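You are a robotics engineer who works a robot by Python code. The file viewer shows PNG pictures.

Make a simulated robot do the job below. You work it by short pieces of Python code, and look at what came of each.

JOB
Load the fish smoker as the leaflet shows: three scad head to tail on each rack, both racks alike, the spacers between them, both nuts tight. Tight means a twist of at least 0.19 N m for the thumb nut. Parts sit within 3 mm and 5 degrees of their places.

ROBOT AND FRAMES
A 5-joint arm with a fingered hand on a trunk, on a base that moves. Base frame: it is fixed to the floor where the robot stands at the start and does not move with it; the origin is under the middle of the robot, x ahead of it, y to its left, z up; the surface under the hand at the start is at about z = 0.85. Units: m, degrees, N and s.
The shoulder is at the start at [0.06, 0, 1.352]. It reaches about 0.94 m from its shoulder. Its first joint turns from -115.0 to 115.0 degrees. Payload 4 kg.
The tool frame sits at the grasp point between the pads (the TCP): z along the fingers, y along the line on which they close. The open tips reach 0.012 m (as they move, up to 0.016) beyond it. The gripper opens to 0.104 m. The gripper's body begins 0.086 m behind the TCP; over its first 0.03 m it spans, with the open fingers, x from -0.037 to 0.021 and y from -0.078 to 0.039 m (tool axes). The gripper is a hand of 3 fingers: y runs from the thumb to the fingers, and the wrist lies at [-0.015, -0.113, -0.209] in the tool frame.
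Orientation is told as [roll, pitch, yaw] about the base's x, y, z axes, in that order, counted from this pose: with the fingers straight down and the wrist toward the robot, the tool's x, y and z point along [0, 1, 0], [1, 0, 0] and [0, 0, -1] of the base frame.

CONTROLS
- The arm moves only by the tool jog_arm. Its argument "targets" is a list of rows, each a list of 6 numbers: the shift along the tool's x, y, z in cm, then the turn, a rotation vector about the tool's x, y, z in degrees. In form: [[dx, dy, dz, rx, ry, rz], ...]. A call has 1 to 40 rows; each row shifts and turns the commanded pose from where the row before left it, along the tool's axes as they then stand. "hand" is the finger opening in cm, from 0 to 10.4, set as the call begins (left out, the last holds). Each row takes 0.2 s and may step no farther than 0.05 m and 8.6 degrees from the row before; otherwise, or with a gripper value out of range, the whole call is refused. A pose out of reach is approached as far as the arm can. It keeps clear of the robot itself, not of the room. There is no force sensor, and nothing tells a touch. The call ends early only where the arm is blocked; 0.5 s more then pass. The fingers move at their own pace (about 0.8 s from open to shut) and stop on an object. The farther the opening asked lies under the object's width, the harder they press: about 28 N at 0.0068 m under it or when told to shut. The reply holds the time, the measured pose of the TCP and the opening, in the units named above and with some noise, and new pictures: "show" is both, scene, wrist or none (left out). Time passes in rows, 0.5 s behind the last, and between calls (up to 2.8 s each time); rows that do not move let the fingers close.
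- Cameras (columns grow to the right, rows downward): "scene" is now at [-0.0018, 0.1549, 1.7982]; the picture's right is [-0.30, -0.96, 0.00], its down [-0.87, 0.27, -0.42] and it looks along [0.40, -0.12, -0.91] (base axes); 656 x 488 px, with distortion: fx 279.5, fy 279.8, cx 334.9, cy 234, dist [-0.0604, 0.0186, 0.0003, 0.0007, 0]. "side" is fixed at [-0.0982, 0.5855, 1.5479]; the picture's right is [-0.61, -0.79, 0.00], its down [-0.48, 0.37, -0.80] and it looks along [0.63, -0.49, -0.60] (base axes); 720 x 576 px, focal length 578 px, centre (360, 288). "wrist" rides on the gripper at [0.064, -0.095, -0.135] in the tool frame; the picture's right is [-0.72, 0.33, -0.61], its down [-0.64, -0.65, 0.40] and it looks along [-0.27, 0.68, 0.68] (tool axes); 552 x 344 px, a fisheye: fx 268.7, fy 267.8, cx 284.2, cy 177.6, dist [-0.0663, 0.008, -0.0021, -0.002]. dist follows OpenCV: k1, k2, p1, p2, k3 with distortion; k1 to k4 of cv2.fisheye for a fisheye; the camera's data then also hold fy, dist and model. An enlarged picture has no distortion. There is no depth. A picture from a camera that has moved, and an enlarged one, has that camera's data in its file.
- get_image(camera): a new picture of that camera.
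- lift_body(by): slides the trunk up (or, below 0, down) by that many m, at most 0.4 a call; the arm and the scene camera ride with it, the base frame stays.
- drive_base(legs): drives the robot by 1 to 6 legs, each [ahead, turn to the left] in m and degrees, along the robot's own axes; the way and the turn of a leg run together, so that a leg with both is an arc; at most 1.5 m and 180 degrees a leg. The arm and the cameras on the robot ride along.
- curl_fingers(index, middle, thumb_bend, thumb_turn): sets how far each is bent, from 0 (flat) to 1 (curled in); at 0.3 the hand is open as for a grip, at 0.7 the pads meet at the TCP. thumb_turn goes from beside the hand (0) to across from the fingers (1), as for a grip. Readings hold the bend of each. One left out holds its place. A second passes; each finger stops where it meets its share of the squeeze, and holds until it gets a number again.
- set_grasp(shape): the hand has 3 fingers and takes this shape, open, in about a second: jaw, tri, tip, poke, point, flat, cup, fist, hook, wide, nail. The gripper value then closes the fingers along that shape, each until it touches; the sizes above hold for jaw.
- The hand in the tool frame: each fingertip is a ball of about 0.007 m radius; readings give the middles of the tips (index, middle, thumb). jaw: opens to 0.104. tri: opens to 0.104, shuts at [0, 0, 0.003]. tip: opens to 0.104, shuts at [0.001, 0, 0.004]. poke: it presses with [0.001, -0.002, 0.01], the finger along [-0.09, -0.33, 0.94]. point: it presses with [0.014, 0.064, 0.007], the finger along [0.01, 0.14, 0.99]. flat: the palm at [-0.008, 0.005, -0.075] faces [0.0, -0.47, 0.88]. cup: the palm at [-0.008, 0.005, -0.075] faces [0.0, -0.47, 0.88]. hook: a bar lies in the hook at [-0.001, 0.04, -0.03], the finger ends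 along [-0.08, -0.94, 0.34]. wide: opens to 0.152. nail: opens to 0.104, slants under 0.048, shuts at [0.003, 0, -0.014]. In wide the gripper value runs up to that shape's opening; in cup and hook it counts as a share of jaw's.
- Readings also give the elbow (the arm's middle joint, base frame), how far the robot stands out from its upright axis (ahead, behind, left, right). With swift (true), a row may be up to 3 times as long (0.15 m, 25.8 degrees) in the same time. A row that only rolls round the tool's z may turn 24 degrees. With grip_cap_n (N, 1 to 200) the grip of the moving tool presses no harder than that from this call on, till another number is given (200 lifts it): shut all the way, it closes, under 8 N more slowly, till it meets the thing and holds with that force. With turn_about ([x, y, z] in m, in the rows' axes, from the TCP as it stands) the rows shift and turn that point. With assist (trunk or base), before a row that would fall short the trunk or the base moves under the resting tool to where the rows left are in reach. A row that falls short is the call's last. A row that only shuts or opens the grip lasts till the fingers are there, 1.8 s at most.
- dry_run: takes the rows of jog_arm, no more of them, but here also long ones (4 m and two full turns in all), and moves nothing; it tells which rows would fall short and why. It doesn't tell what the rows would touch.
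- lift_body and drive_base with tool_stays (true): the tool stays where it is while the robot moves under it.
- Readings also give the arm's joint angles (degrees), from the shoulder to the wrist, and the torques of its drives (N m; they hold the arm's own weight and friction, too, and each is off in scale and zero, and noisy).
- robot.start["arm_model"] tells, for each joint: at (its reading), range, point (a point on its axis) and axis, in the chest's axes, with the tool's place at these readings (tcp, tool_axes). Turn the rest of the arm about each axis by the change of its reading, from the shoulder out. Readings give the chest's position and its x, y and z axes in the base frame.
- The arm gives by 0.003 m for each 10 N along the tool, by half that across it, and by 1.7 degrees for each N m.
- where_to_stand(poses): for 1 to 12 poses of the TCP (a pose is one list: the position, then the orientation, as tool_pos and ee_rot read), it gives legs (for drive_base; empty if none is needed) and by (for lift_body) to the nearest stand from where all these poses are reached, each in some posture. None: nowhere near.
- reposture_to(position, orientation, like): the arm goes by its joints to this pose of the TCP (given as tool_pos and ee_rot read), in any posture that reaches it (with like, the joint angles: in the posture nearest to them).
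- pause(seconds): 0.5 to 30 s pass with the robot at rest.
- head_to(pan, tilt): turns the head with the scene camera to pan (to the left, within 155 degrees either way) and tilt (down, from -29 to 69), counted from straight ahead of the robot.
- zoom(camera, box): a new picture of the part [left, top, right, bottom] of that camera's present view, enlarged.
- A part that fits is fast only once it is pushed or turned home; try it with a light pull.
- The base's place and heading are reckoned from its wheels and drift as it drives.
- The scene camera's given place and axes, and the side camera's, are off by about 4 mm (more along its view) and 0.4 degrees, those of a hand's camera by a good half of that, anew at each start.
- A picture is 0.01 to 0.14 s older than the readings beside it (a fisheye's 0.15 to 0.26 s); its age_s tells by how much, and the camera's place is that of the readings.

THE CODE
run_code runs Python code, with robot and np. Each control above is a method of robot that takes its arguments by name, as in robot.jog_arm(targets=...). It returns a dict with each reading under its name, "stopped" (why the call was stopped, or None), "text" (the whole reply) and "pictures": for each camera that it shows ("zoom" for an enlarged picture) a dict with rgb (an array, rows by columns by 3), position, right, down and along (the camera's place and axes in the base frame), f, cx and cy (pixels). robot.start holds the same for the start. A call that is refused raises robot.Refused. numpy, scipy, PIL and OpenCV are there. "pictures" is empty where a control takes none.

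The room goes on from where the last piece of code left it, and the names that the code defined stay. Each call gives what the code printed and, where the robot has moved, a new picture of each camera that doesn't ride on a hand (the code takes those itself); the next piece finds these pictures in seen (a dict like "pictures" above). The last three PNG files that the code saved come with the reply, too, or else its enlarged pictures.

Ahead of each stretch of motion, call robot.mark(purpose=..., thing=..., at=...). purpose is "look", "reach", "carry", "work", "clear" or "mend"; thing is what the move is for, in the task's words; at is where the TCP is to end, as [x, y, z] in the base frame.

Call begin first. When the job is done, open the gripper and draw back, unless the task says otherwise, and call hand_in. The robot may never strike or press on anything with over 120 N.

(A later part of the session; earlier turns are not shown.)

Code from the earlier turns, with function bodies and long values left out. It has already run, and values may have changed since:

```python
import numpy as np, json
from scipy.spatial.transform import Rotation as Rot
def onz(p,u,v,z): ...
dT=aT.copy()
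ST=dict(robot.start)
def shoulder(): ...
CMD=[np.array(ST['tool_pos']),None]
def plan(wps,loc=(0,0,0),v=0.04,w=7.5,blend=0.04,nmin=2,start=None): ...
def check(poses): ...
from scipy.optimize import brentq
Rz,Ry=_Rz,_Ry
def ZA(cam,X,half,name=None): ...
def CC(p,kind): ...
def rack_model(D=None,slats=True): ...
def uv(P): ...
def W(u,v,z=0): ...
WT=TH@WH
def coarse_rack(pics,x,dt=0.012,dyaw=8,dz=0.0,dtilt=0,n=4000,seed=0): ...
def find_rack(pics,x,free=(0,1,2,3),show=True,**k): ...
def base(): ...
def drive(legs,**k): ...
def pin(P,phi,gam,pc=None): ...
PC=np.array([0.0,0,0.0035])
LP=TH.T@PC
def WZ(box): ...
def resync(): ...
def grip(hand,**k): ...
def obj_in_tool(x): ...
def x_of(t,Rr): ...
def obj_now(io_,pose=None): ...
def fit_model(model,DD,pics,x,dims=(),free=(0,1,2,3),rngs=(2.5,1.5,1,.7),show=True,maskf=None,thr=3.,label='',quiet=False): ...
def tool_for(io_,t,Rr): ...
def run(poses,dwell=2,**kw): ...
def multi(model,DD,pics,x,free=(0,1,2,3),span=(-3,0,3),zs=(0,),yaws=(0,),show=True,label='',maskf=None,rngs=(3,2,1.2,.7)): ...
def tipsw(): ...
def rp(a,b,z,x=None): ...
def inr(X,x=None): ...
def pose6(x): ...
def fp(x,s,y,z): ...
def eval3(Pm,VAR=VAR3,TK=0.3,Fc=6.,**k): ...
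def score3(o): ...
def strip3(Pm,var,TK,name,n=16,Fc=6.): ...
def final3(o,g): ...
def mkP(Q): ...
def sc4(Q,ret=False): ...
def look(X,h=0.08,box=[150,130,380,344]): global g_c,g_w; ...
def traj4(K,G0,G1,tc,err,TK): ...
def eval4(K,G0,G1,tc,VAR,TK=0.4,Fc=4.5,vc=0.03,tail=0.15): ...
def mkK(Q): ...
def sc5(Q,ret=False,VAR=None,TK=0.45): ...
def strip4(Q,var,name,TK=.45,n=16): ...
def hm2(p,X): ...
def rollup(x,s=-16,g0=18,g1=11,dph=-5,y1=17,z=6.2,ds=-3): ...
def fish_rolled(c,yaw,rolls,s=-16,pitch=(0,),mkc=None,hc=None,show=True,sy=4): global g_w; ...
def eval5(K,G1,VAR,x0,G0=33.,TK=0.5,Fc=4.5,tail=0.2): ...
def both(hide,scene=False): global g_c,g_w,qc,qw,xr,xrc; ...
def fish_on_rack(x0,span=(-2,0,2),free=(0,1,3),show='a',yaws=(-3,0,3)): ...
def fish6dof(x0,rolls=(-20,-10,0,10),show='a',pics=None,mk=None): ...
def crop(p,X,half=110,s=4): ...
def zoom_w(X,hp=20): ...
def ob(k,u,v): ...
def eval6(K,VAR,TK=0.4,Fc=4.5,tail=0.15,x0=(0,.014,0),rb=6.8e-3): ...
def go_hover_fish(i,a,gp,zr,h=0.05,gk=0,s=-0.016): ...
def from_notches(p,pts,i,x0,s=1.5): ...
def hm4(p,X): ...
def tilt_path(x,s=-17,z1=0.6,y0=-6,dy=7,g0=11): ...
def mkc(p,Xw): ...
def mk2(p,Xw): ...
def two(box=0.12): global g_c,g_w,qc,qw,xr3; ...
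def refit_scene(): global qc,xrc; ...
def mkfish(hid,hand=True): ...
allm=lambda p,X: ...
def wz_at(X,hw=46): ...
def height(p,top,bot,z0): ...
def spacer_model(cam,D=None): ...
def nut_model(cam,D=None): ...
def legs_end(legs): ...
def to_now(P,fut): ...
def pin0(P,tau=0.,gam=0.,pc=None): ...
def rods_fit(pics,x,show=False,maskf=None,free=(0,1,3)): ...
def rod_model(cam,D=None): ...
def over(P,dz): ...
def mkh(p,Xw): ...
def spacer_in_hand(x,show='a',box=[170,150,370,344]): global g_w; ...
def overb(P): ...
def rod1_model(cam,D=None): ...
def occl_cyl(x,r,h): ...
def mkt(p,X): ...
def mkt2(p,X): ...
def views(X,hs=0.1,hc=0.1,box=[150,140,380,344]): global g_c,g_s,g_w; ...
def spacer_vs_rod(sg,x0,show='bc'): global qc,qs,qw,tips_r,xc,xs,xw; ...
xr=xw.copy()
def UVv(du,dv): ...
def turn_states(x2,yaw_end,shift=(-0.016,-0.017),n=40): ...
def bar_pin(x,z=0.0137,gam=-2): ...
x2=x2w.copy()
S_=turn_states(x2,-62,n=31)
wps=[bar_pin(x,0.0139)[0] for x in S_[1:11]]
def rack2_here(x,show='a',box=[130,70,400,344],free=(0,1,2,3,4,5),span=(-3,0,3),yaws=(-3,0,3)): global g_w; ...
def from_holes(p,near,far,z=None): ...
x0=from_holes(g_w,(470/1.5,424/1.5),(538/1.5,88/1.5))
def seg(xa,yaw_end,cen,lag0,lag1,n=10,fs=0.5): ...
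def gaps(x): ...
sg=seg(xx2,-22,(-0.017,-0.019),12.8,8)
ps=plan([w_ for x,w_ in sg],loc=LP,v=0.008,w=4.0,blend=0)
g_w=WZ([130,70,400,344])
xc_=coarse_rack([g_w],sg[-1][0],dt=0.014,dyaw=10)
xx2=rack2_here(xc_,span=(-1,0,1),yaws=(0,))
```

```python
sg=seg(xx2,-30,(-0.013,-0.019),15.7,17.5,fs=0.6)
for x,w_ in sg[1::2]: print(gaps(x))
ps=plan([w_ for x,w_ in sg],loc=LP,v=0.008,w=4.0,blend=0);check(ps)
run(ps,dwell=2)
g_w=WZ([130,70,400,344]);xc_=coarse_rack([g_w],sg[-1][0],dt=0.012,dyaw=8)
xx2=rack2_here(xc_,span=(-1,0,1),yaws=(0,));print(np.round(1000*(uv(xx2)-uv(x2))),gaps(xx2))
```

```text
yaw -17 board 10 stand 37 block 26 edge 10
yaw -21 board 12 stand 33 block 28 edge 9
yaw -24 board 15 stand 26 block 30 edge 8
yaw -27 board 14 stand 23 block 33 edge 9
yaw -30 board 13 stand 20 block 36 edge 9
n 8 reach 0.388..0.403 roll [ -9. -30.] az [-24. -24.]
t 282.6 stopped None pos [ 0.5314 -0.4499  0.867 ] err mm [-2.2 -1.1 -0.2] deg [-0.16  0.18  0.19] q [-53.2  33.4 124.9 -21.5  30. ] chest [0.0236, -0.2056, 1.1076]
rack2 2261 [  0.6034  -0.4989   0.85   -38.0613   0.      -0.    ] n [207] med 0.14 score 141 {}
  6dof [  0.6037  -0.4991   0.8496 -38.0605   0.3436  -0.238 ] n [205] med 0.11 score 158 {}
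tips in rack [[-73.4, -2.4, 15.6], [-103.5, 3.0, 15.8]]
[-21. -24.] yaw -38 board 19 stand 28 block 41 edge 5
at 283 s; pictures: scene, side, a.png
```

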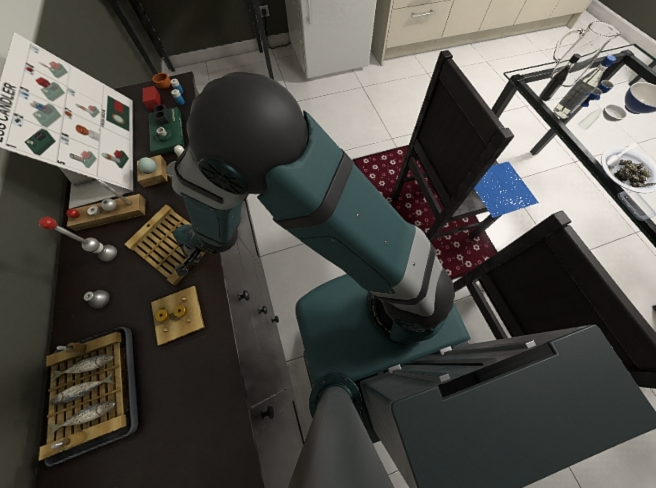

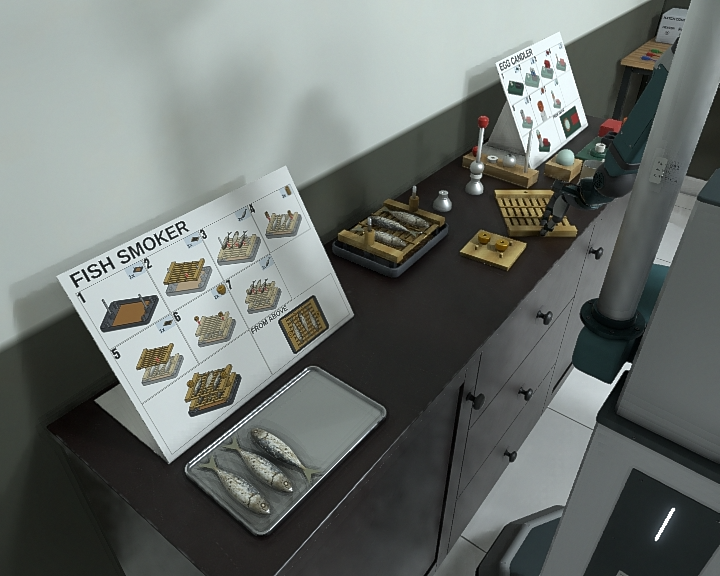

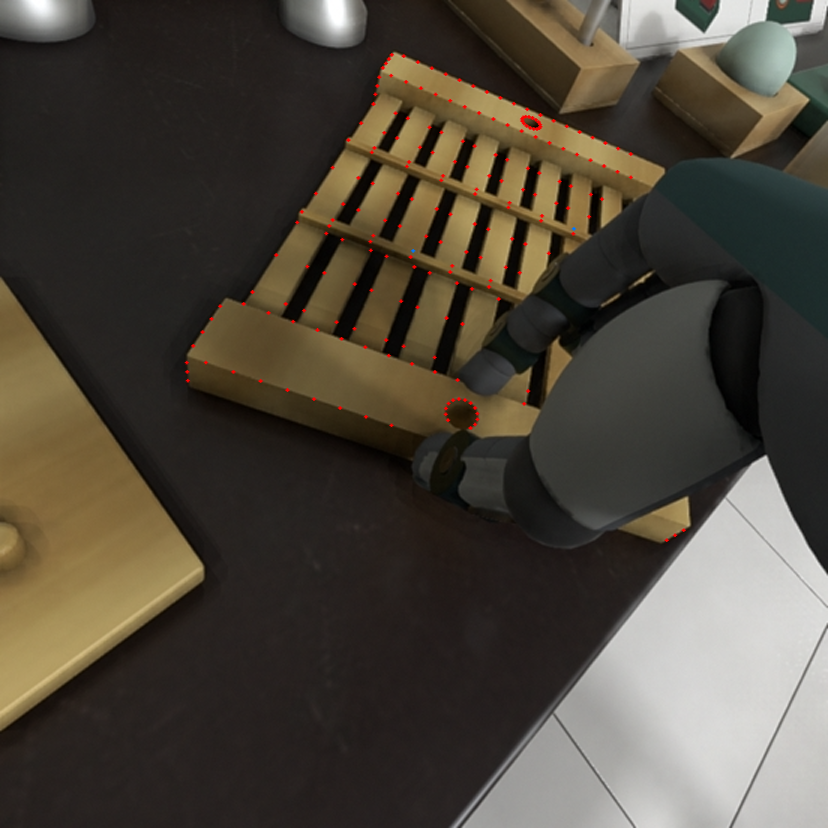

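```python
x2[2]=0.8497
def seg(xa,yaw_end,cen,lag0,lag1,n=10,fs=1.0):
    out=[];c1=x2[:3]+UVv(*cen)
    for f in np.linspace(0,1,n+1)[1:]:
        g=min(1,f/fs);x=np.r_[xa[:2]+g*(c1[:2]-xa[:2]),x2[2],xa[3]+(yaw_end-xa[3])*f,0,0]
        lag=lag0+(lag1-lag0)*f;out.append((x,)+pin(fp(x,-87.5,0.3,13.6),x[3]-lag,-2))
    return out
sg=seg(xx2,-62,(-0.003,-0.018),9.4,2)
for x,w_,tau,inf in sg[1::2]: print(gaps(x),round(tau,1))
ps=plan([q[1] for q in sg],loc=LP,v=0.008,w=4.0,blend=0);check(ps)
run(ps,dwell=2)
g_w=WZ([130,70,400,344]);xc_=coarse_rack([g_w],sg[-1][0],dt=0.012,dyaw=8)
xx2=rack2_here(xc_,span=(-1,0,1),yaws=(0,));print(np.round(1000*(uv(xx2)-uv(x2))),gaps(xx2))
```

```text
yaw -43 board 19 stand 29 block 42 edge 12 24.9
yaw -48 board 20 stand 32 block 41 edge 19 29.7
yaw -52 board 22 stand 36 block 41 edge 27 35.3
yaw -57 board 25 stand 40 block 40 edge 36 41.9
yaw -62 board 29 stand 42 block 39 edge 46 50.1
n 11 reach 0.375..0.387 roll [-31. -62.] az [-23. -19.]
t 285.3 stopped None pos [ 0.5755 -0.4131  0.8667] err mm [-0.3 -0.9  1.2] deg [ 0.04 -0.07 -0.2 ] q [-57.6  43.5 127.5 -51.7  61.8] chest [0.0232, -0.2056, 1.1077]
rack2 2162 [  0.6252  -0.4826   0.8482 -57.0866  -0.      -0.    ] n [184] med 0.14 score 120 {}
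  6dof [  0.6253  -0.4827   0.8482 -57.1756  -0.0697  -0.1619] n [185] med 0.12 score 133 {}
tips in rack [[-72.6, -2.3, 15.1], [-103.1, 2.2, 16.5]]
[  5. -14.] yaw -57 board 21 stand 28 block 41 edge 47
at 285 s; pictures: scene, side, a.png
```

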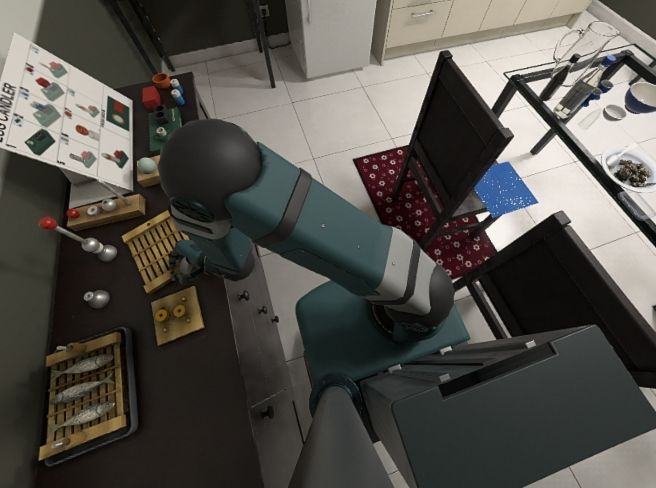

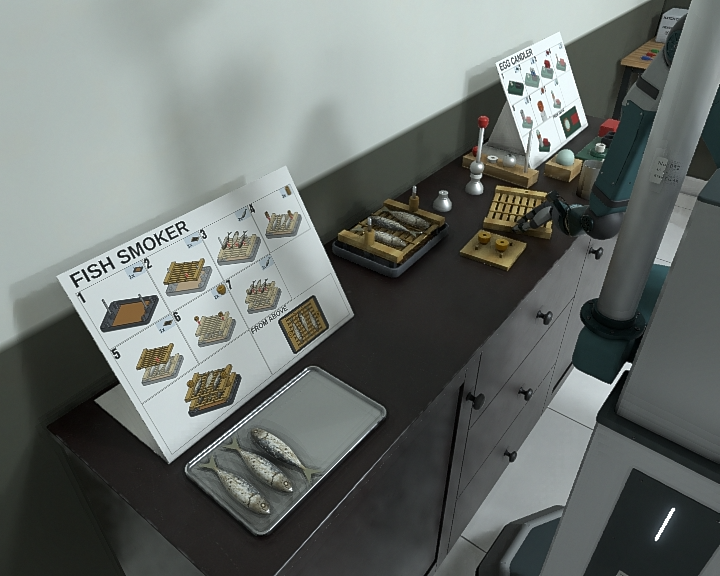

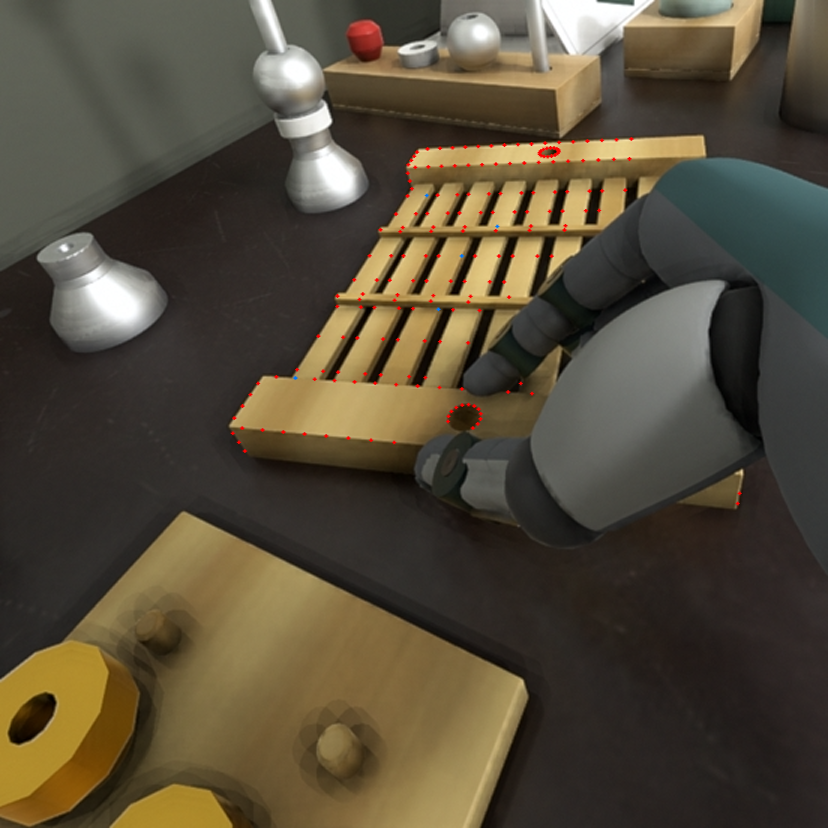

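```python
xx2[2]=0.8493;xx2[4:]=0
wp,tau,inf=pin(fp(xx2,-87,0,13.4),xx2[3],-3);print(tau,inf)
robot.mark(purpose='reach',thing='upper rack',at=list(map(float,wp[0])))
ps=plan([wp],loc=LP,v=0.008,w=5.0);check(ps)
run([(CMD[0],CMD[1])]+ps,dwell=1,hand=3.0)
xx2=rack2_here(xx2,span=(-1,0,1),yaws=(0,),show=False)
grip(0,grip_cap_n=200)
xx2=rack2_here(xx2,span=(-1,0,1),yaws=(0,))
```

```text
38.627309509378264 {'az': np.float64(-18.978979884964378), 'roll': np.float64(-50.64225697574837), 'lat': np.float64(1.504928027361861e-14), 'reach': np.float64(0.3863167573622777)}
n 5 reach 0.376..0.386 roll [-60. -51.] az [-19. -19.]
t 287.8 stopped None pos [ 0.5763 -0.4107  0.8661] err mm [ 0.  -0.1  0.7] deg [-0.07 -0.25  0.08] q [-58.   39.4 125.4 -38.8  50.6] chest [0.0233, -0.2056, 1.1077]
rack2 2256 [  0.6249  -0.483    0.8472 -57.602    0.       0.    ] n [178] med 0.10 score 132 {}
  6dof [  0.6248  -0.4829   0.8474 -57.5937  -0.0578   0.0655] n [179] med 0.10 score 135 {}
tips in rack [[-64.0, 1.4, 15.0], [-109.8, -0.9, 14.4]]
t 289.3 width 0.0161 tips [[0.6, 14.9, 4.5], [-8.5, -2.9, -52.7], [0.0, -16.2, 3.2]] pos [0.5764, -0.4107, 0.8656] [  0.61 -14.92  -3.68  -0.38  -0.14]
rack2 2037 [  0.6247  -0.4833   0.8479 -57.5476  -0.0578   0.0655] n [174] med 0.11 score 129 {}
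  6dof [  0.6247  -0.4833   0.848  -57.553   -0.0936   0.0624] n [174] med 0.10 score 129 {}
tips in rack [[-72.3, 1.5, 15.0], [-103.4, 0.0, 14.0]]
at 289 s; pictures: scene, side, a.png
```

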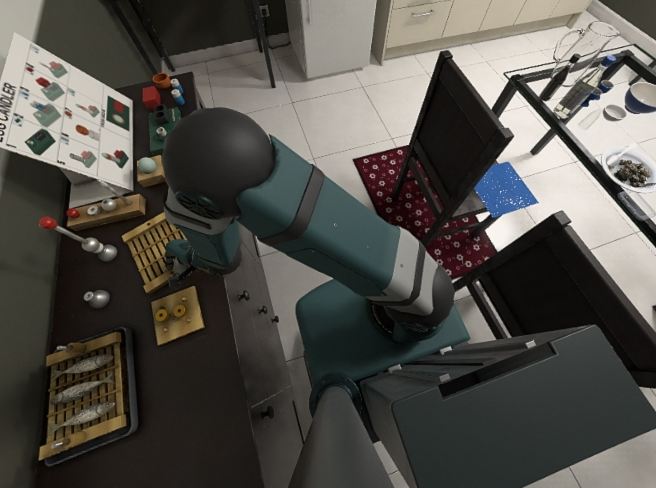

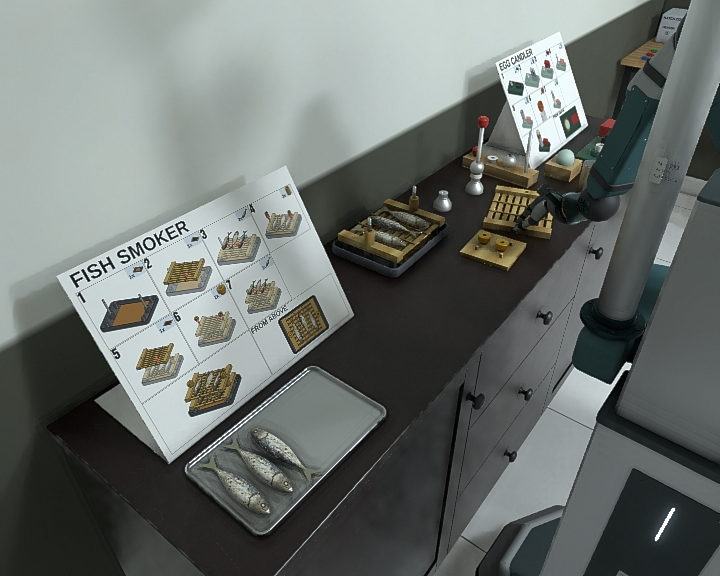

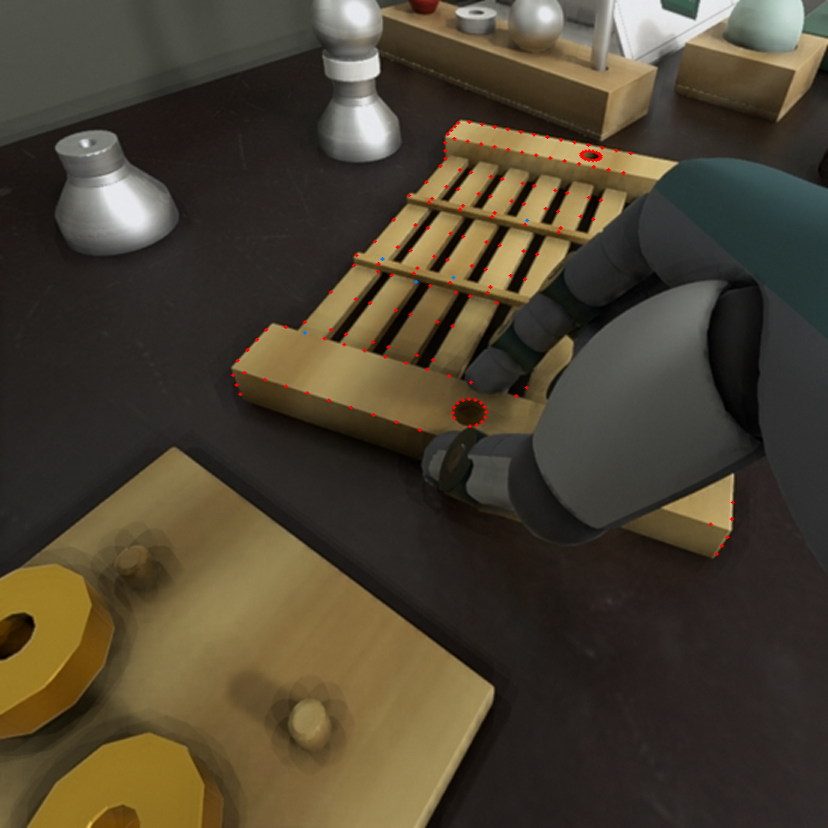

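```python
ior=obj_in_tool(xx2);Pc=CMD[0]+CMD[1]@PC
wp,tau,inf=pin(Pc+[0,0,0.018]+UVv(0,-0.002),-62.3,-3.5);print(tau)
robot.mark(purpose='carry',thing='upper rack',at=list(map(float,rp(87,0,60))))
ps=plan([pin(Pc+[0,0,0.008],-57.8,-3)[0],wp],loc=LP,v=0.005,w=3,blend=0.004);check(ps)
run(ps,dwell=2)
def rack_held(x,show='a',box=[130,70,400,344]):
    global g_w
    g_w=WZ(box);best=None;tw=tipsw();c=(tw[0]+tw[2])/2;q=inr(c,x)/1000
    for d5 in(-1,1.5,4,7):
      for d3 in(-2,0,2):
        t,R=pose6(x);R2=R@Ry(d5)@Rz(d3);x0=x_of(c-R2@q,R2)
        try: f=fit_model(lambda cam,D:rack_model(),{},[g_w],x0,free=(0,1,2,3,4,5),maskf=mkh,show=False,quiet=True,rngs=(3,2,1.2,.7))
        except Exception as e: continue
        if best is None or f[2]>best[2]: best=f
    xx=fit_model(lambda cam,D:rack_model(),{},[g_w],best[0],free=(0,1,2,3,4,5),maskf=mkh,show=show,rngs=(1,.7),label='held')[0]
    print('tips in rack',inr(tw,xx)[[0,2]].tolist());return xx
print(obj_now(ior));xh2=rack_held(obj_now(ior))
```

```text
47.701955525659606
n 7 reach 0.371..0.385 roll [-51. -58.] az [-19. -19.]
t 291.3 stopped None pos [ 0.5757 -0.4125  0.8821] err mm [-0.6  0.1 -1. ] deg [-0.18 -0.09 -0.1 ] q [-57.7  39.9 128.3 -48.2  58.4] chest [0.0237, -0.2056, 1.1076]
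[  0.6212  -0.4878   0.8668 -62.1573   8.9675  -0.4181]
held [  0.6212  -0.4874   0.8627 -61.8467   6.9801   2.1628] n [169] med 0.10 score 126 {}
tips in rack [[-72.7, 1.4, 15.9], [-102.6, 0.6, 14.6]]
at 291 s; pictures: scene, side, a.png
```

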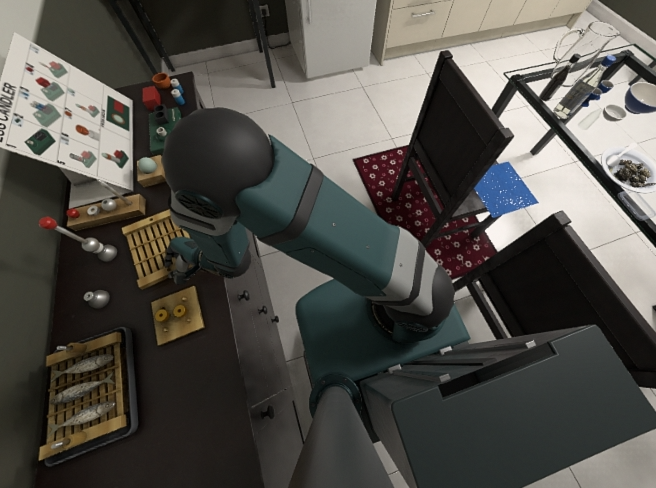

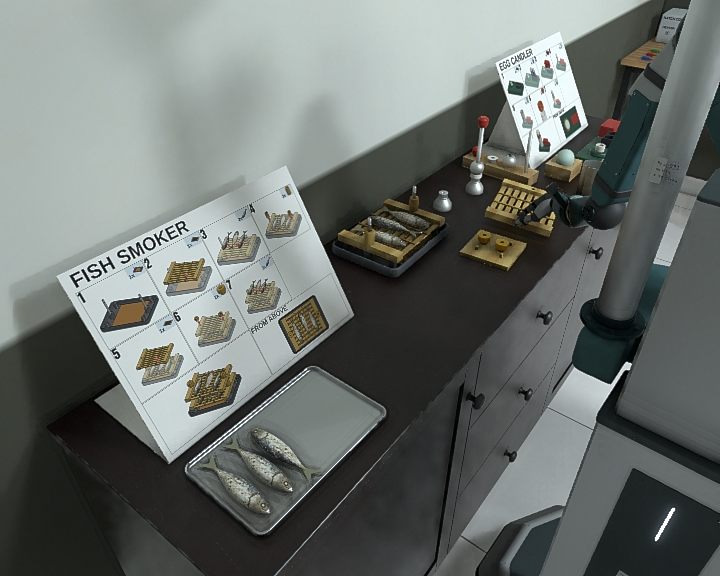

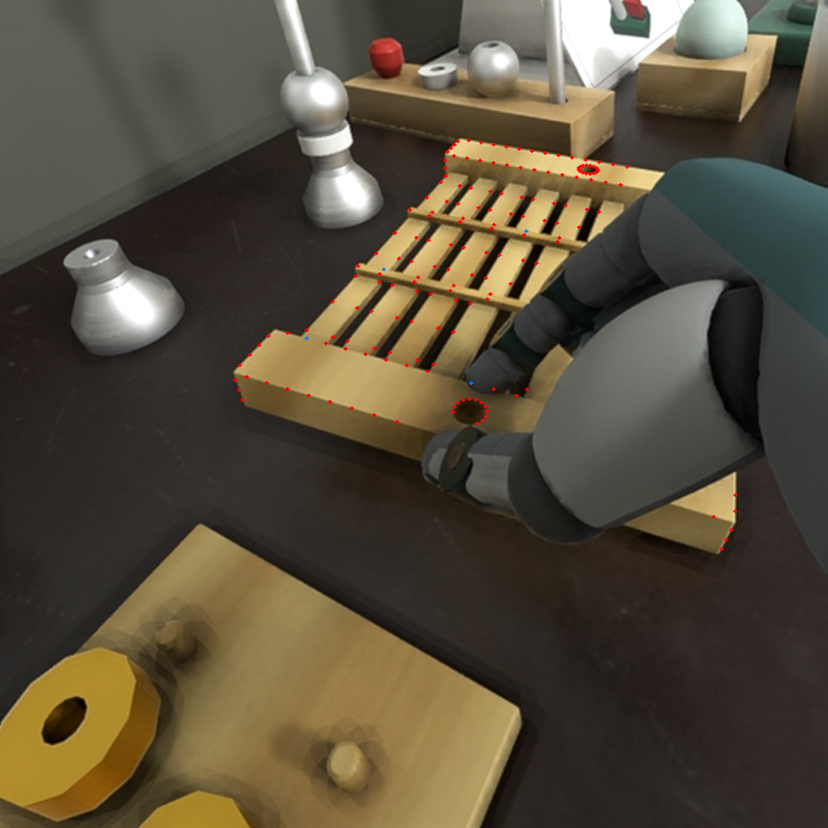

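```python
Pl=Pc+UVv(0,-0.002)
ps=plan([pin(Pl+[0,0,0.0005],-62.6,-3.5)[0]],loc=LP,v=0.007,w=3);check(ps)
run(ps,dwell=1)
xh2=rack_held(np.r_[xh2[:2],0.849,xh2[3],0,0],show=False);ior=obj_in_tool(xh2)
ps=plan([pin(Pl+[0,0,0.022],-62.0,-4.5)[0]],loc=LP,v=0.007,w=3);check(ps)
run(ps,dwell=2)
print(obj_now(ior));xh2=rack_held(obj_now(ior))
```

```text
n 5 reach 0.372..0.376 roll [-59. -59.] az [-19. -19.]
t 292.6 stopped None pos [ 0.5767 -0.4131  0.8675] err mm [ 0.4 -0.5  2. ] deg [ 0.12 -0.02 -0.2 ] q [-57.7  43.1 127.3 -50.9  59.1] chest [0.0234, -0.2054, 1.1077]
held [  0.621   -0.4889   0.8478 -61.3746   0.3734  -0.4307] n [168] med 0.10 score 128 {}
tips in rack [[-73.1, 0.9, 16.6], [-103.2, -0.8, 16.3]]
n 5 reach 0.370..0.375 roll [-59. -58.] az [-19. -19.]
t 294.1 stopped None pos [ 0.5745 -0.4122  0.8885] err mm [-1.8  0.4  1.5] deg [ 0.14 -0.06 -0.09] q [-57.7  39.3 128.7 -49.   58. ] chest [0.0237, -0.2056, 1.1076]
[  0.6217  -0.4887   0.8709 -60.8005  -0.0889  -1.4211]
held [  0.6181  -0.4893   0.864  -63.7654   2.6262   3.1721] n [131] med 0.45 score 45 {}
tips in rack [[-73.5, 1.5, 17.5], [-103.3, -1.8, 15.0]]
at 294 s; pictures: scene, side, a.png
```

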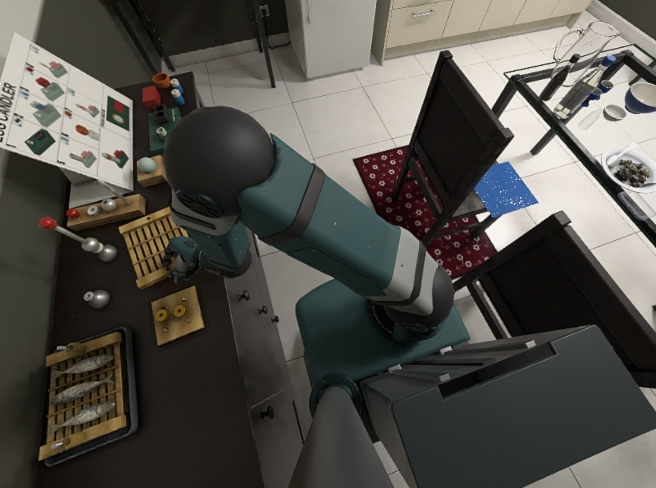

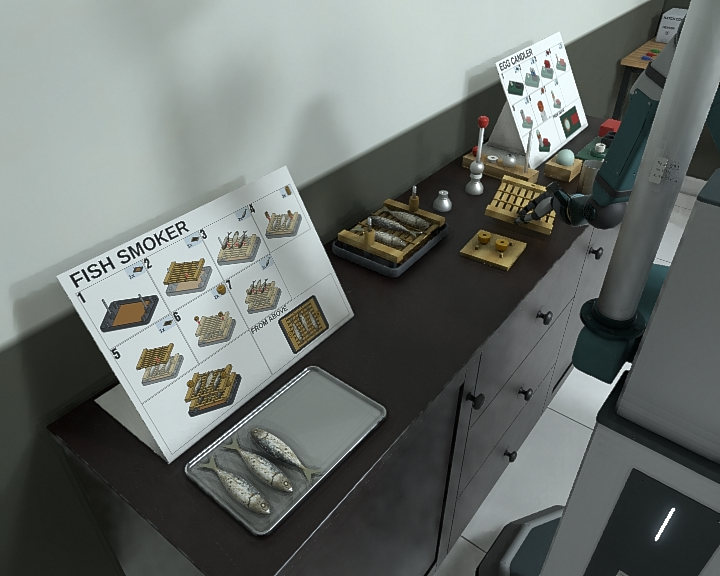

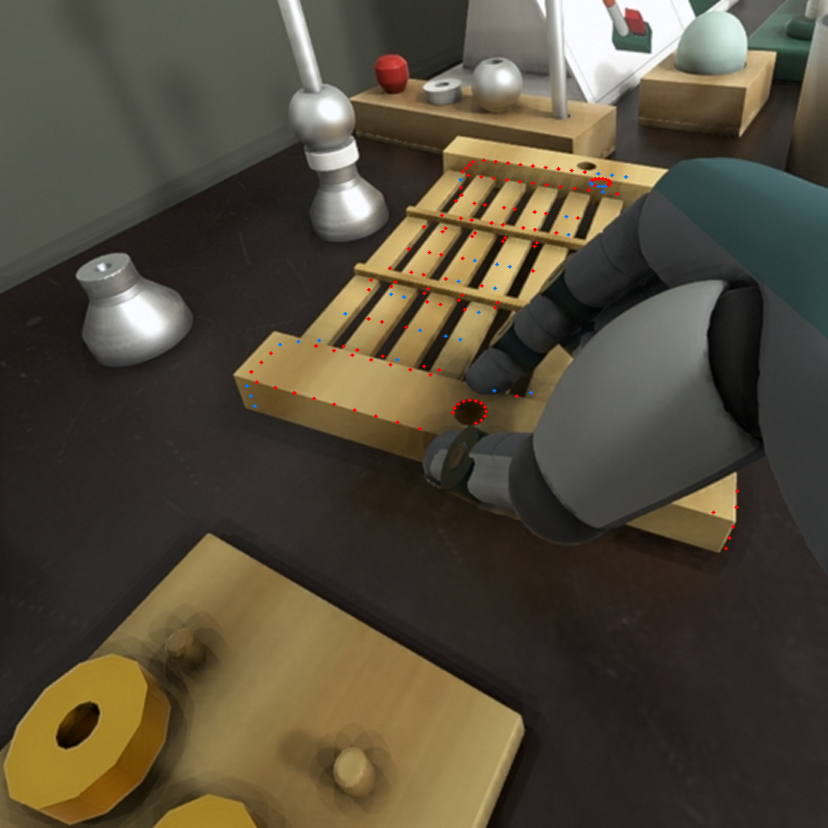

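```python
x0=obj_now(ior);t,R=pose6(x0);tw=tipsw();c=(tw[0]+tw[2])/2;q=inr(c,x0)/1000
R2=R@Rot.from_euler('x',6.5,degrees=True).as_matrix();x0=x_of(c-R2@(q-[0,0,0.001]),R2)
xh2=rack_held(x0);ior=obj_in_tool(xh2)
def place_left(io_,xp,z,S,sag=0.,da=0,db=0,dyaw=0):
    """tool pose with the held hole (bottom opening) over the left rod, rack bottom z over the lower rack's bottom; roll is what is left"""
    tp,Rp=pose6(xp);H=tp+Rp@np.array([.087+da,db,z])
    def mk(roll):
        Rr=Rz(xp[3]-180+dyaw)@Ry(sag)@Rot.from_euler('x',roll,degrees=True).as_matrix();t=H-Rr@np.array([-.087,0,0]);return tool_for(io_,t,Rr)
    def f(roll):
        p,R=mk(roll);Wr=p+R@WT-S;a=R@dT;return (Wr[0]*a[1]-Wr[1]*a[0])/np.hypot(Wr[0],Wr[1])
    roll=brentq(f,-20,30);p,R=mk(roll);return p,R,roll,np.linalg.norm(p+R@WT-S)
for bu in(-0.01,0.01,0.025):
    for sv in(0.30,0.33,0.36,0.39):
        S=np.r_[W(bu,sv,0)[:2],shoulder()[2]];o1=place_left(ior,xr,0.08,S);o2=place_left(ior,xr,0.046,S);print(bu,sv,'roll %.1f reach %.3f %.3f'%(o1[2],o1[3],o2[3]),end=' | ')
    print()
```

```text
held [  0.6222  -0.4874   0.869  -61.0845   7.1105   0.4672] n [172] med 0.11 score 125 {}
tips in rack [[-72.7, 1.5, 15.9], [-102.7, -0.4, 14.9]]
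-0.01 0.3 roll 20.5 reach 0.626 0.630 | -0.01 0.33 roll 15.4 reach 0.652 0.654 | -0.01 0.36 roll 11.3 reach 0.678 0.680 | -0.01 0.39 roll 7.9 reach 0.704 0.705 | 
0.01 0.3 roll 17.1 reach 0.615 0.618 | 0.01 0.33 roll 12.6 reach 0.641 0.643 | 0.01 0.36 roll 8.9 reach 0.667 0.669 | 0.01 0.39 roll 5.8 reach 0.693 0.695 | 
0.025 0.3 roll 14.9 reach 0.606 0.609 | 0.025 0.33 roll 10.7 reach 0.633 0.635 | 0.025 0.36 roll 7.2 reach 0.659 0.661 | 0.025 0.39 roll 4.2 reach 0.686 0.687 |
at 294 s; pictures: a.png
```

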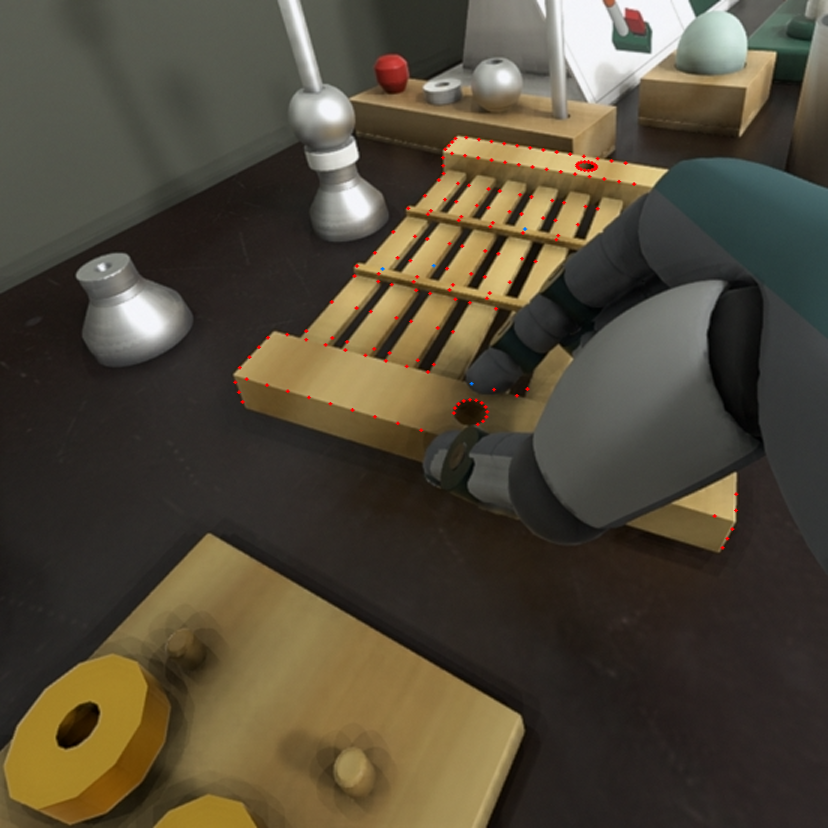

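```python
robot.mark(purpose='mend',thing='upper rack',at=list(map(float,Pl)))
ps=plan([pin(Pl+[0,0,0.0003],-62.6,-3.5)[0]],loc=LP,v=0.008,w=3);check(ps)
run(ps,dwell=0)
grip(2.6)
xx2=rack2_here(np.array([0.621,-0.4889,0.8478,-61.4,0,0]),span=(-1,0,1),yaws=(0,),show=False)
wp,tau,inf=pin(fp(xx2,-87,0,0)*[1,1,0]+[0,0,Pl[2]],xx2[3]-0.3,-3.5);print(tau,np.round(1000*(wp[0]-Pl),1))
run(plan([wp],loc=LP,v=0.004,w=3,nmin=1),dwell=0)
grip(0,grip_cap_n=200)
xx2=rack2_here(xx2,span=(-1,0,1),yaws=(0,),show=False);ior=obj_in_tool(xx2)
robot.mark(purpose='carry',thing='upper rack',at=list(map(float,rp(87,0,60))))
Pc=CMD[0]+CMD[1]@PC
ps=plan([pin(Pc+[0,0,0.022],xx2[3]+0.8,-5)[0]],loc=LP,v=0.007,w=3);check(ps)
run(ps,dwell=2)
print(obj_now(ior));xh2=rack_held(obj_now(ior))
```

```text
n 5 reach 0.370..0.376 roll [-58. -59.] az [-19. -19.]
t 295.6 stopped None pos [ 0.5757 -0.4138  0.8662] err mm [-0.6 -1.2  0.9] deg [-0.37  0.06 -0.01] q [-57.6  43.1 127.3 -51.   58.6] chest [0.0236, -0.2056, 1.1077]
t 296.9 width 0.0266 tips [[0.4, 17.8, 3.8], [-8.7, -3.2, -53.4], [0.5, -20.7, 2.4]] pos [0.576, -0.4137, 0.866] [  0.89 -16.42  -4.38  -1.1   -0.11]
rack2 2083 [  0.62    -0.4882   0.8487 -60.9426   0.       0.    ] n [173] med 0.14 score 119 {}
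  6dof [  0.6204  -0.4885   0.8484 -61.0037   0.098   -0.2003] n [173] med 0.10 score 134 {}
tips in rack [[-69.7, 0.9, 16.0], [-108.2, 1.0, 14.8]]
45.562719053834336 [-0.5 -0.9  0. ]
t 298.0 stopped None pos [ 0.5768 -0.4141  0.8662] err mm [ 0.9 -0.7  1.1] deg [-0.03  0.05 -0.  ] q [-57.6  41.9 126.9 -47.3  56.6] chest [0.0235, -0.2055, 1.1077]
t 299.3 width 0.0124 tips [[-0.1, 13.6, 4.0], [-8.7, -3.3, -52.6], [0.2, -15.6, 3.3]] pos [0.5765, -0.4145, 0.8661] [  1.29 -15.12  -3.83  -0.42  -0.18]
rack2 2190 [  0.6211  -0.4884   0.8476 -61.0143   0.098   -0.2003] n [170] med 0.09 score 129 {}
  6dof [  0.6207  -0.4882   0.8479 -60.9578   0.0663  -0.0968] n [169] med 0.10 score 128 {}
tips in rack [[-73.3, -0.2, 15.3], [-102.5, -0.3, 14.3]]
n 5 reach 0.372..0.378 roll [-56. -55.] az [-19. -19.]
t 300.8 stopped None pos [ 0.5762 -0.4137  0.8883] err mm [ 0.2 -0.3  1.1] deg [-0.07 -0.09 -0.14] q [-57.6  38.2 128.1 -45.4  54.7] chest [0.0236, -0.2057, 1.1076]
[  0.6221  -0.4878   0.8722 -59.8847  -0.9448  -1.5913]
held [  0.6234  -0.4874   0.868  -59.1866  -0.2932   1.428 ] n [170] med 0.11 score 127 {}
tips in rack [[-73.0, -1.0, 16.0], [-103.0, -0.4, 14.0]]
at 301 s; pictures: scene, side, a.png
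```

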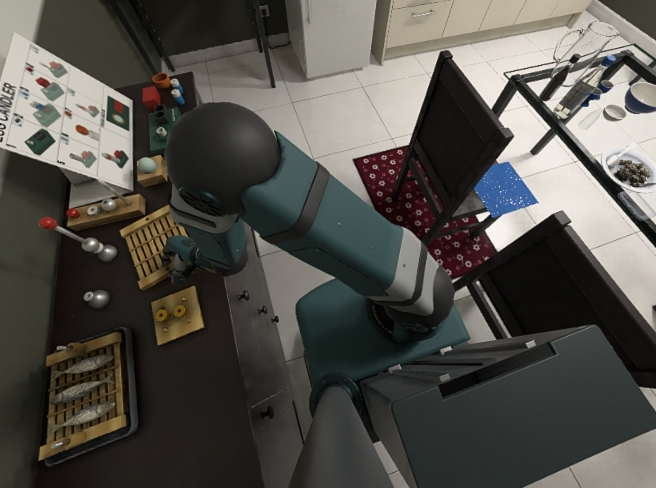

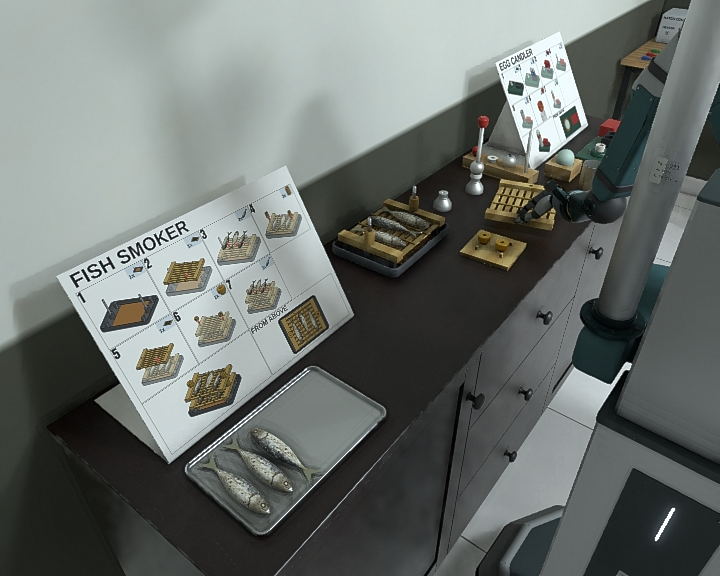

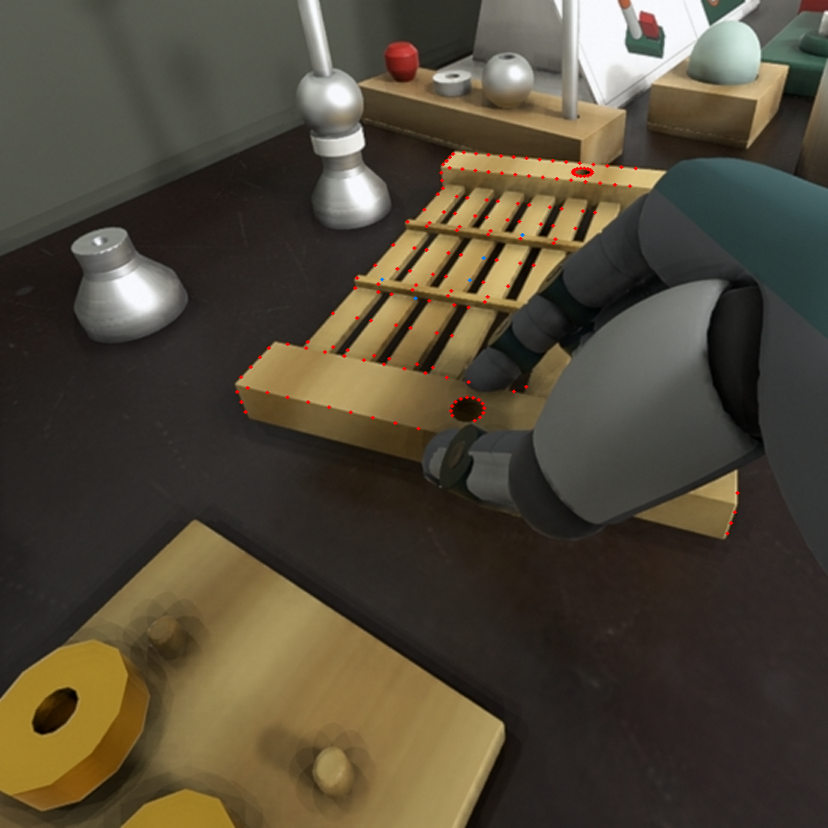

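```python
ior=obj_in_tool(xh2)
for bu in(-0.01,0.005,0.02):
    for sv in(0.33,0.36,0.375,0.39):
        S=np.r_[W(bu,sv,0)[:2],shoulder()[2]];o1=place_left(ior,xr,0.08,S);o2=place_left(ior,xr,0.046,S);print(bu,sv,'roll %.1f reach %.3f %.3f'%(o1[2],o1[3],o2[3]),end=' | ')
    print()
print(base(),uv(shoulder()),uv(xr),uv(xh2))
```

```text
-0.01 0.33 roll 14.7 reach 0.646 0.650 | -0.01 0.36 roll 10.0 reach 0.672 0.675 | -0.01 0.375 roll 8.0 reach 0.685 0.687 | -0.01 0.39 roll 6.2 reach 0.698 0.700 | 
0.005 0.33 roll 12.3 reach 0.638 0.641 | 0.005 0.36 roll 8.0 reach 0.664 0.666 | 0.005 0.375 roll 6.1 reach 0.677 0.679 | 0.005 0.39 roll 4.4 reach 0.690 0.692 | 
0.02 0.33 roll 10.0 reach 0.630 0.632 | 0.02 0.36 roll 6.0 reach 0.656 0.658 | 0.02 0.375 roll 4.3 reach 0.669 0.671 | 0.02 0.39 roll 2.7 reach 0.682 0.684 | 
[ -0.0284  -0.2045 -77.2   ] [-0.0303 -0.265 ] [ 0.655  -0.3253] [ 0.4815 -0.6279]
at 301 s; pictures: none, as the robot has not moved
```

```python
Pc=CMD[0]+CMD[1]@PC;tau_now=pin(Pc,xx2[3]+0.8,-5)[1];print(tau_now,uv(Pc))
legs=[[-0.2,-4.5],[-0.27,0],[-0.182,5.5]];fut=legs_end(legs);print(uv(np.array(fut[:2])),fut[2])
wp,inf=pin0(Pc+[0,0,0.10]+UVv(-0.05,0.0),tau_now,-5);print(inf)
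ps=plan([pin0(Pc+[0,0,0.05]+UVv(-0.005,0.0),tau_now,-5)[0],wp],loc=LP,v=0.02,blend=0.03);check(ps)
xo=obj_now(ior,ps[-1]);C=np.array([fp(xo,a,b,0) for a in(-98,98) for b in(-76,76)])
x_,y_,h_=ST['robot x, y, heading']
for k in range(1,4):
    f=legs_end(legs[:k]);Cf=(C-[x_,y_,0])@Rz(f[2]-h_).T+[f[0],f[1],0];print([np.round(uv(c),3).tolist() for c in Cf],round(Cf[:,2].min(),3))
```

```text
44.60366369081517 [ 0.4565 -0.544 ]
[0.0255 0.445 ] -76.19999999999978
{'az': np.float64(-22.41111003626723), 'roll': np.float64(-54.63712312678216), 'lat': np.float64(-3.6648438359600525e-14), 'reach': np.float64(0.3174676549089534), 'phi': -63.238874105552924}
n 8 reach 0.317..0.370 roll [-55. -55.] az [-19. -22.]
[[0.316, -0.379], [0.466, -0.356], [0.346, -0.572], [0.496, -0.549]] 0.965
[[0.345, -0.11], [0.495, -0.087], [0.375, -0.304], [0.525, -0.281]] 0.965
[[0.39, 0.105], [0.538, 0.142], [0.439, -0.085], [0.586, -0.048]] 0.965
at 301 s; pictures: none, as the robot has not moved
```

```python
legs=[[-0.2,-3.6],[-0.27,0],[-0.182,4.6]];fut=legs_end(legs);print(uv(np.array(fut[:2])),fut[2])
run(ps,dwell=0)
ior0=ior
drive(legs);resync()
xh2=rack_held(obj_now(ior));ior=obj_in_tool(xh2)
g1=CC(ZA('scene',xr[:3],0.15),'scene')
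xr_new=find_rack([g1],xr,free=(0,1,3),show='b');print(xr,xr_new,inr(xr_new[:3]))
```

```text
[0.0183 0.4456] -76.20000000000034
t 302.9 stopped None pos [ 0.5266 -0.425   0.9864] err mm [-0.9  0.8 -0.8] deg [ 0.04  0.36 -0.09] q [-54.6  16.8 138.3 -34.1  54.6] chest [0.0238, -0.2057, 1.1076]
t 307.7 stopped None base u,v,heading [  0.0177   0.4493 -76.6   ] shoulder [0.016  0.3903] tool [0.41, 0.2265, 0.9883] err [ 0.   0.5 -0.1]
resync [-0.8  0.2 -0.3] [-0.    0.24  0.04]
held [  0.4543   0.1529   0.9631 -59.5476   1.0978   5.0683] n [119] med 0.54 score 37 {}
tips in rack [[-72.6, 0.0, 17.3], [-102.3, -0.6, 11.9]]
score 140 rack [  0.7116  -0.1577   0.8804 105.8848  -0.      -0.    ] n [250] med res mm 0.20 {}
[  0.7156  -0.1509   0.8804 106.541    0.       0.    ] [  0.7116  -0.1577   0.8804 105.8848  -0.      -0.    ] [-5.3  5.8  0. ]
at 308 s; pictures: scene, side, a.png
```

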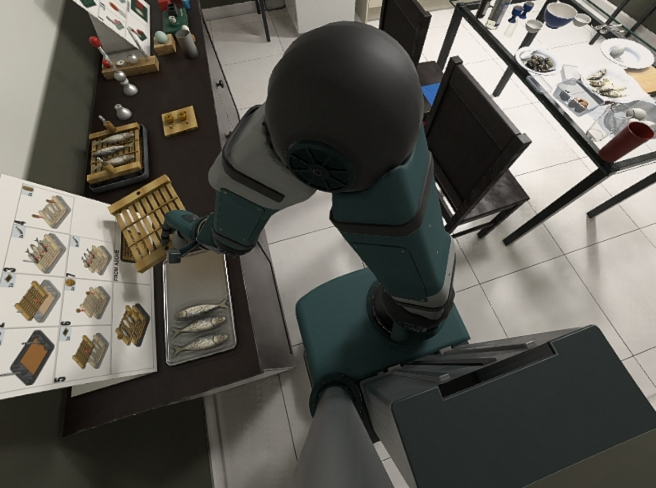

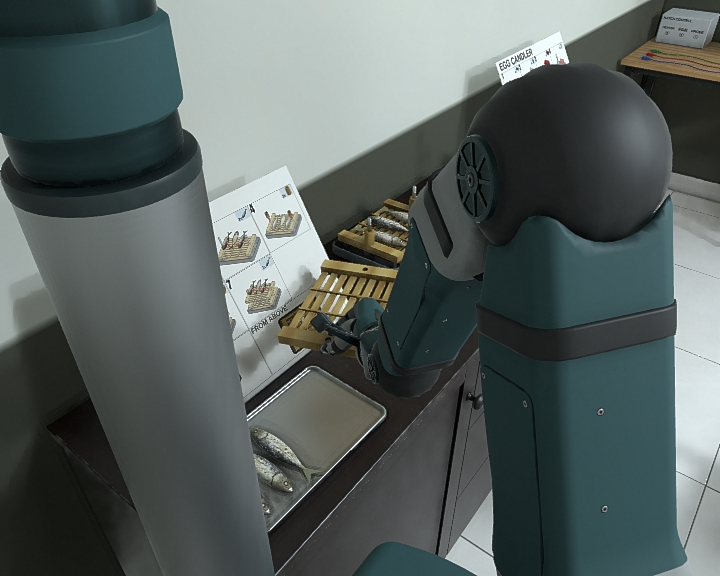

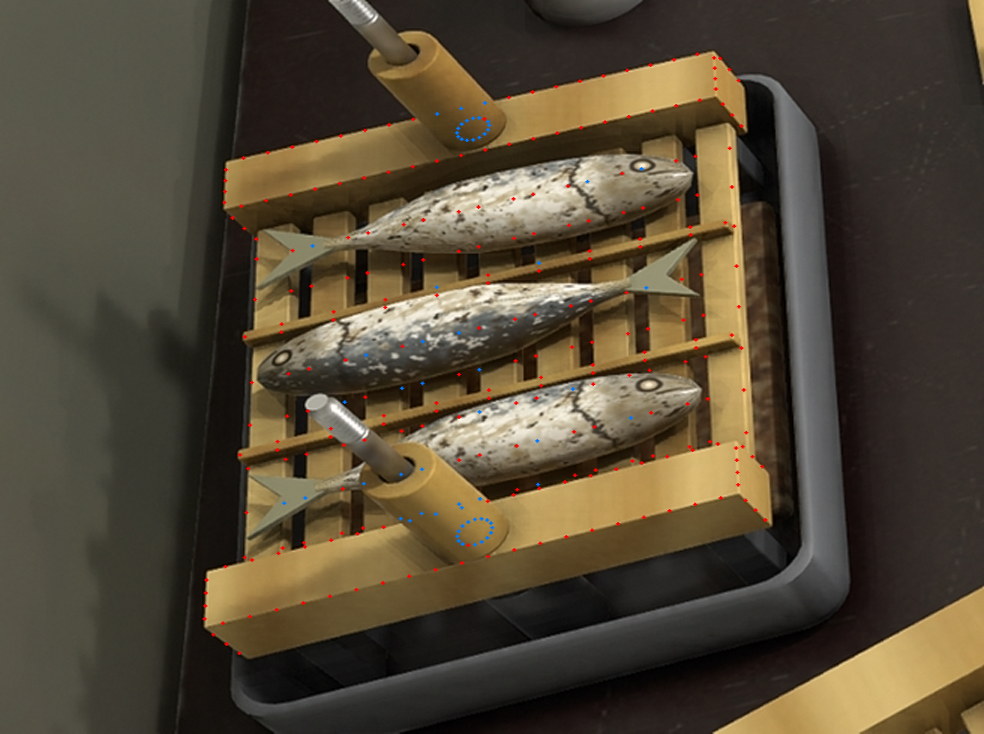

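```python
xr=xr_new.copy()
def rack_held(x,show='a',box=[130,70,400,344],d5s=(-1.5,-.5,.5,1.5,2.5),d4s=(-2,0,2),d3s=(-1.5,0,1.5)):
    global g_w
    g_w=WZ(box);tw=tipsw();c=(tw[0]+tw[2])/2;q=inr(c,x)/1000;res=[]
    for d5 in d5s:
     for d4 in d4s:
      for d3 in d3s:
        t,R=pose6(x);R2=R@Ry(d5)@Rz(d3)@Rot.from_euler('x',d4,degrees=True).as_matrix();x0=x_of(c-R2@q,R2)
        try: res.append(fit_model(lambda cam,D:rack_model(),{},[g_w],x0,free=(0,1,2,3,4,5),maskf=mkh,show=False,quiet=True,rngs=(2,1.2,.7)))
        except Exception as e: continue
    best=max(res,key=lambda f:f[2])
    xx=fit_model(lambda cam,D:rack_model(),{},[g_w],best[0],free=(0,1,2,3,4,5),maskf=mkh,show=show,rngs=(1,.7),label='held')[0]
    print('tips in rack',inr(tw,xx)[[0,2]].tolist());return xx
print(obj_now(ior0));xh2=rack_held(obj_now(ior0));ior=obj_in_tool(xh2)
```

```text
[  0.4534   0.1503   0.9688 -61.55    -0.4574   1.5255]
held [  0.4549   0.1509   0.9638 -59.7996  -1.2243   3.5076] n [118] med 0.35 score 49 {}
tips in rack [[-74.1, -0.6, 18.4], [-103.9, -1.1, 13.8]]
at 308 s; pictures: a.png
```

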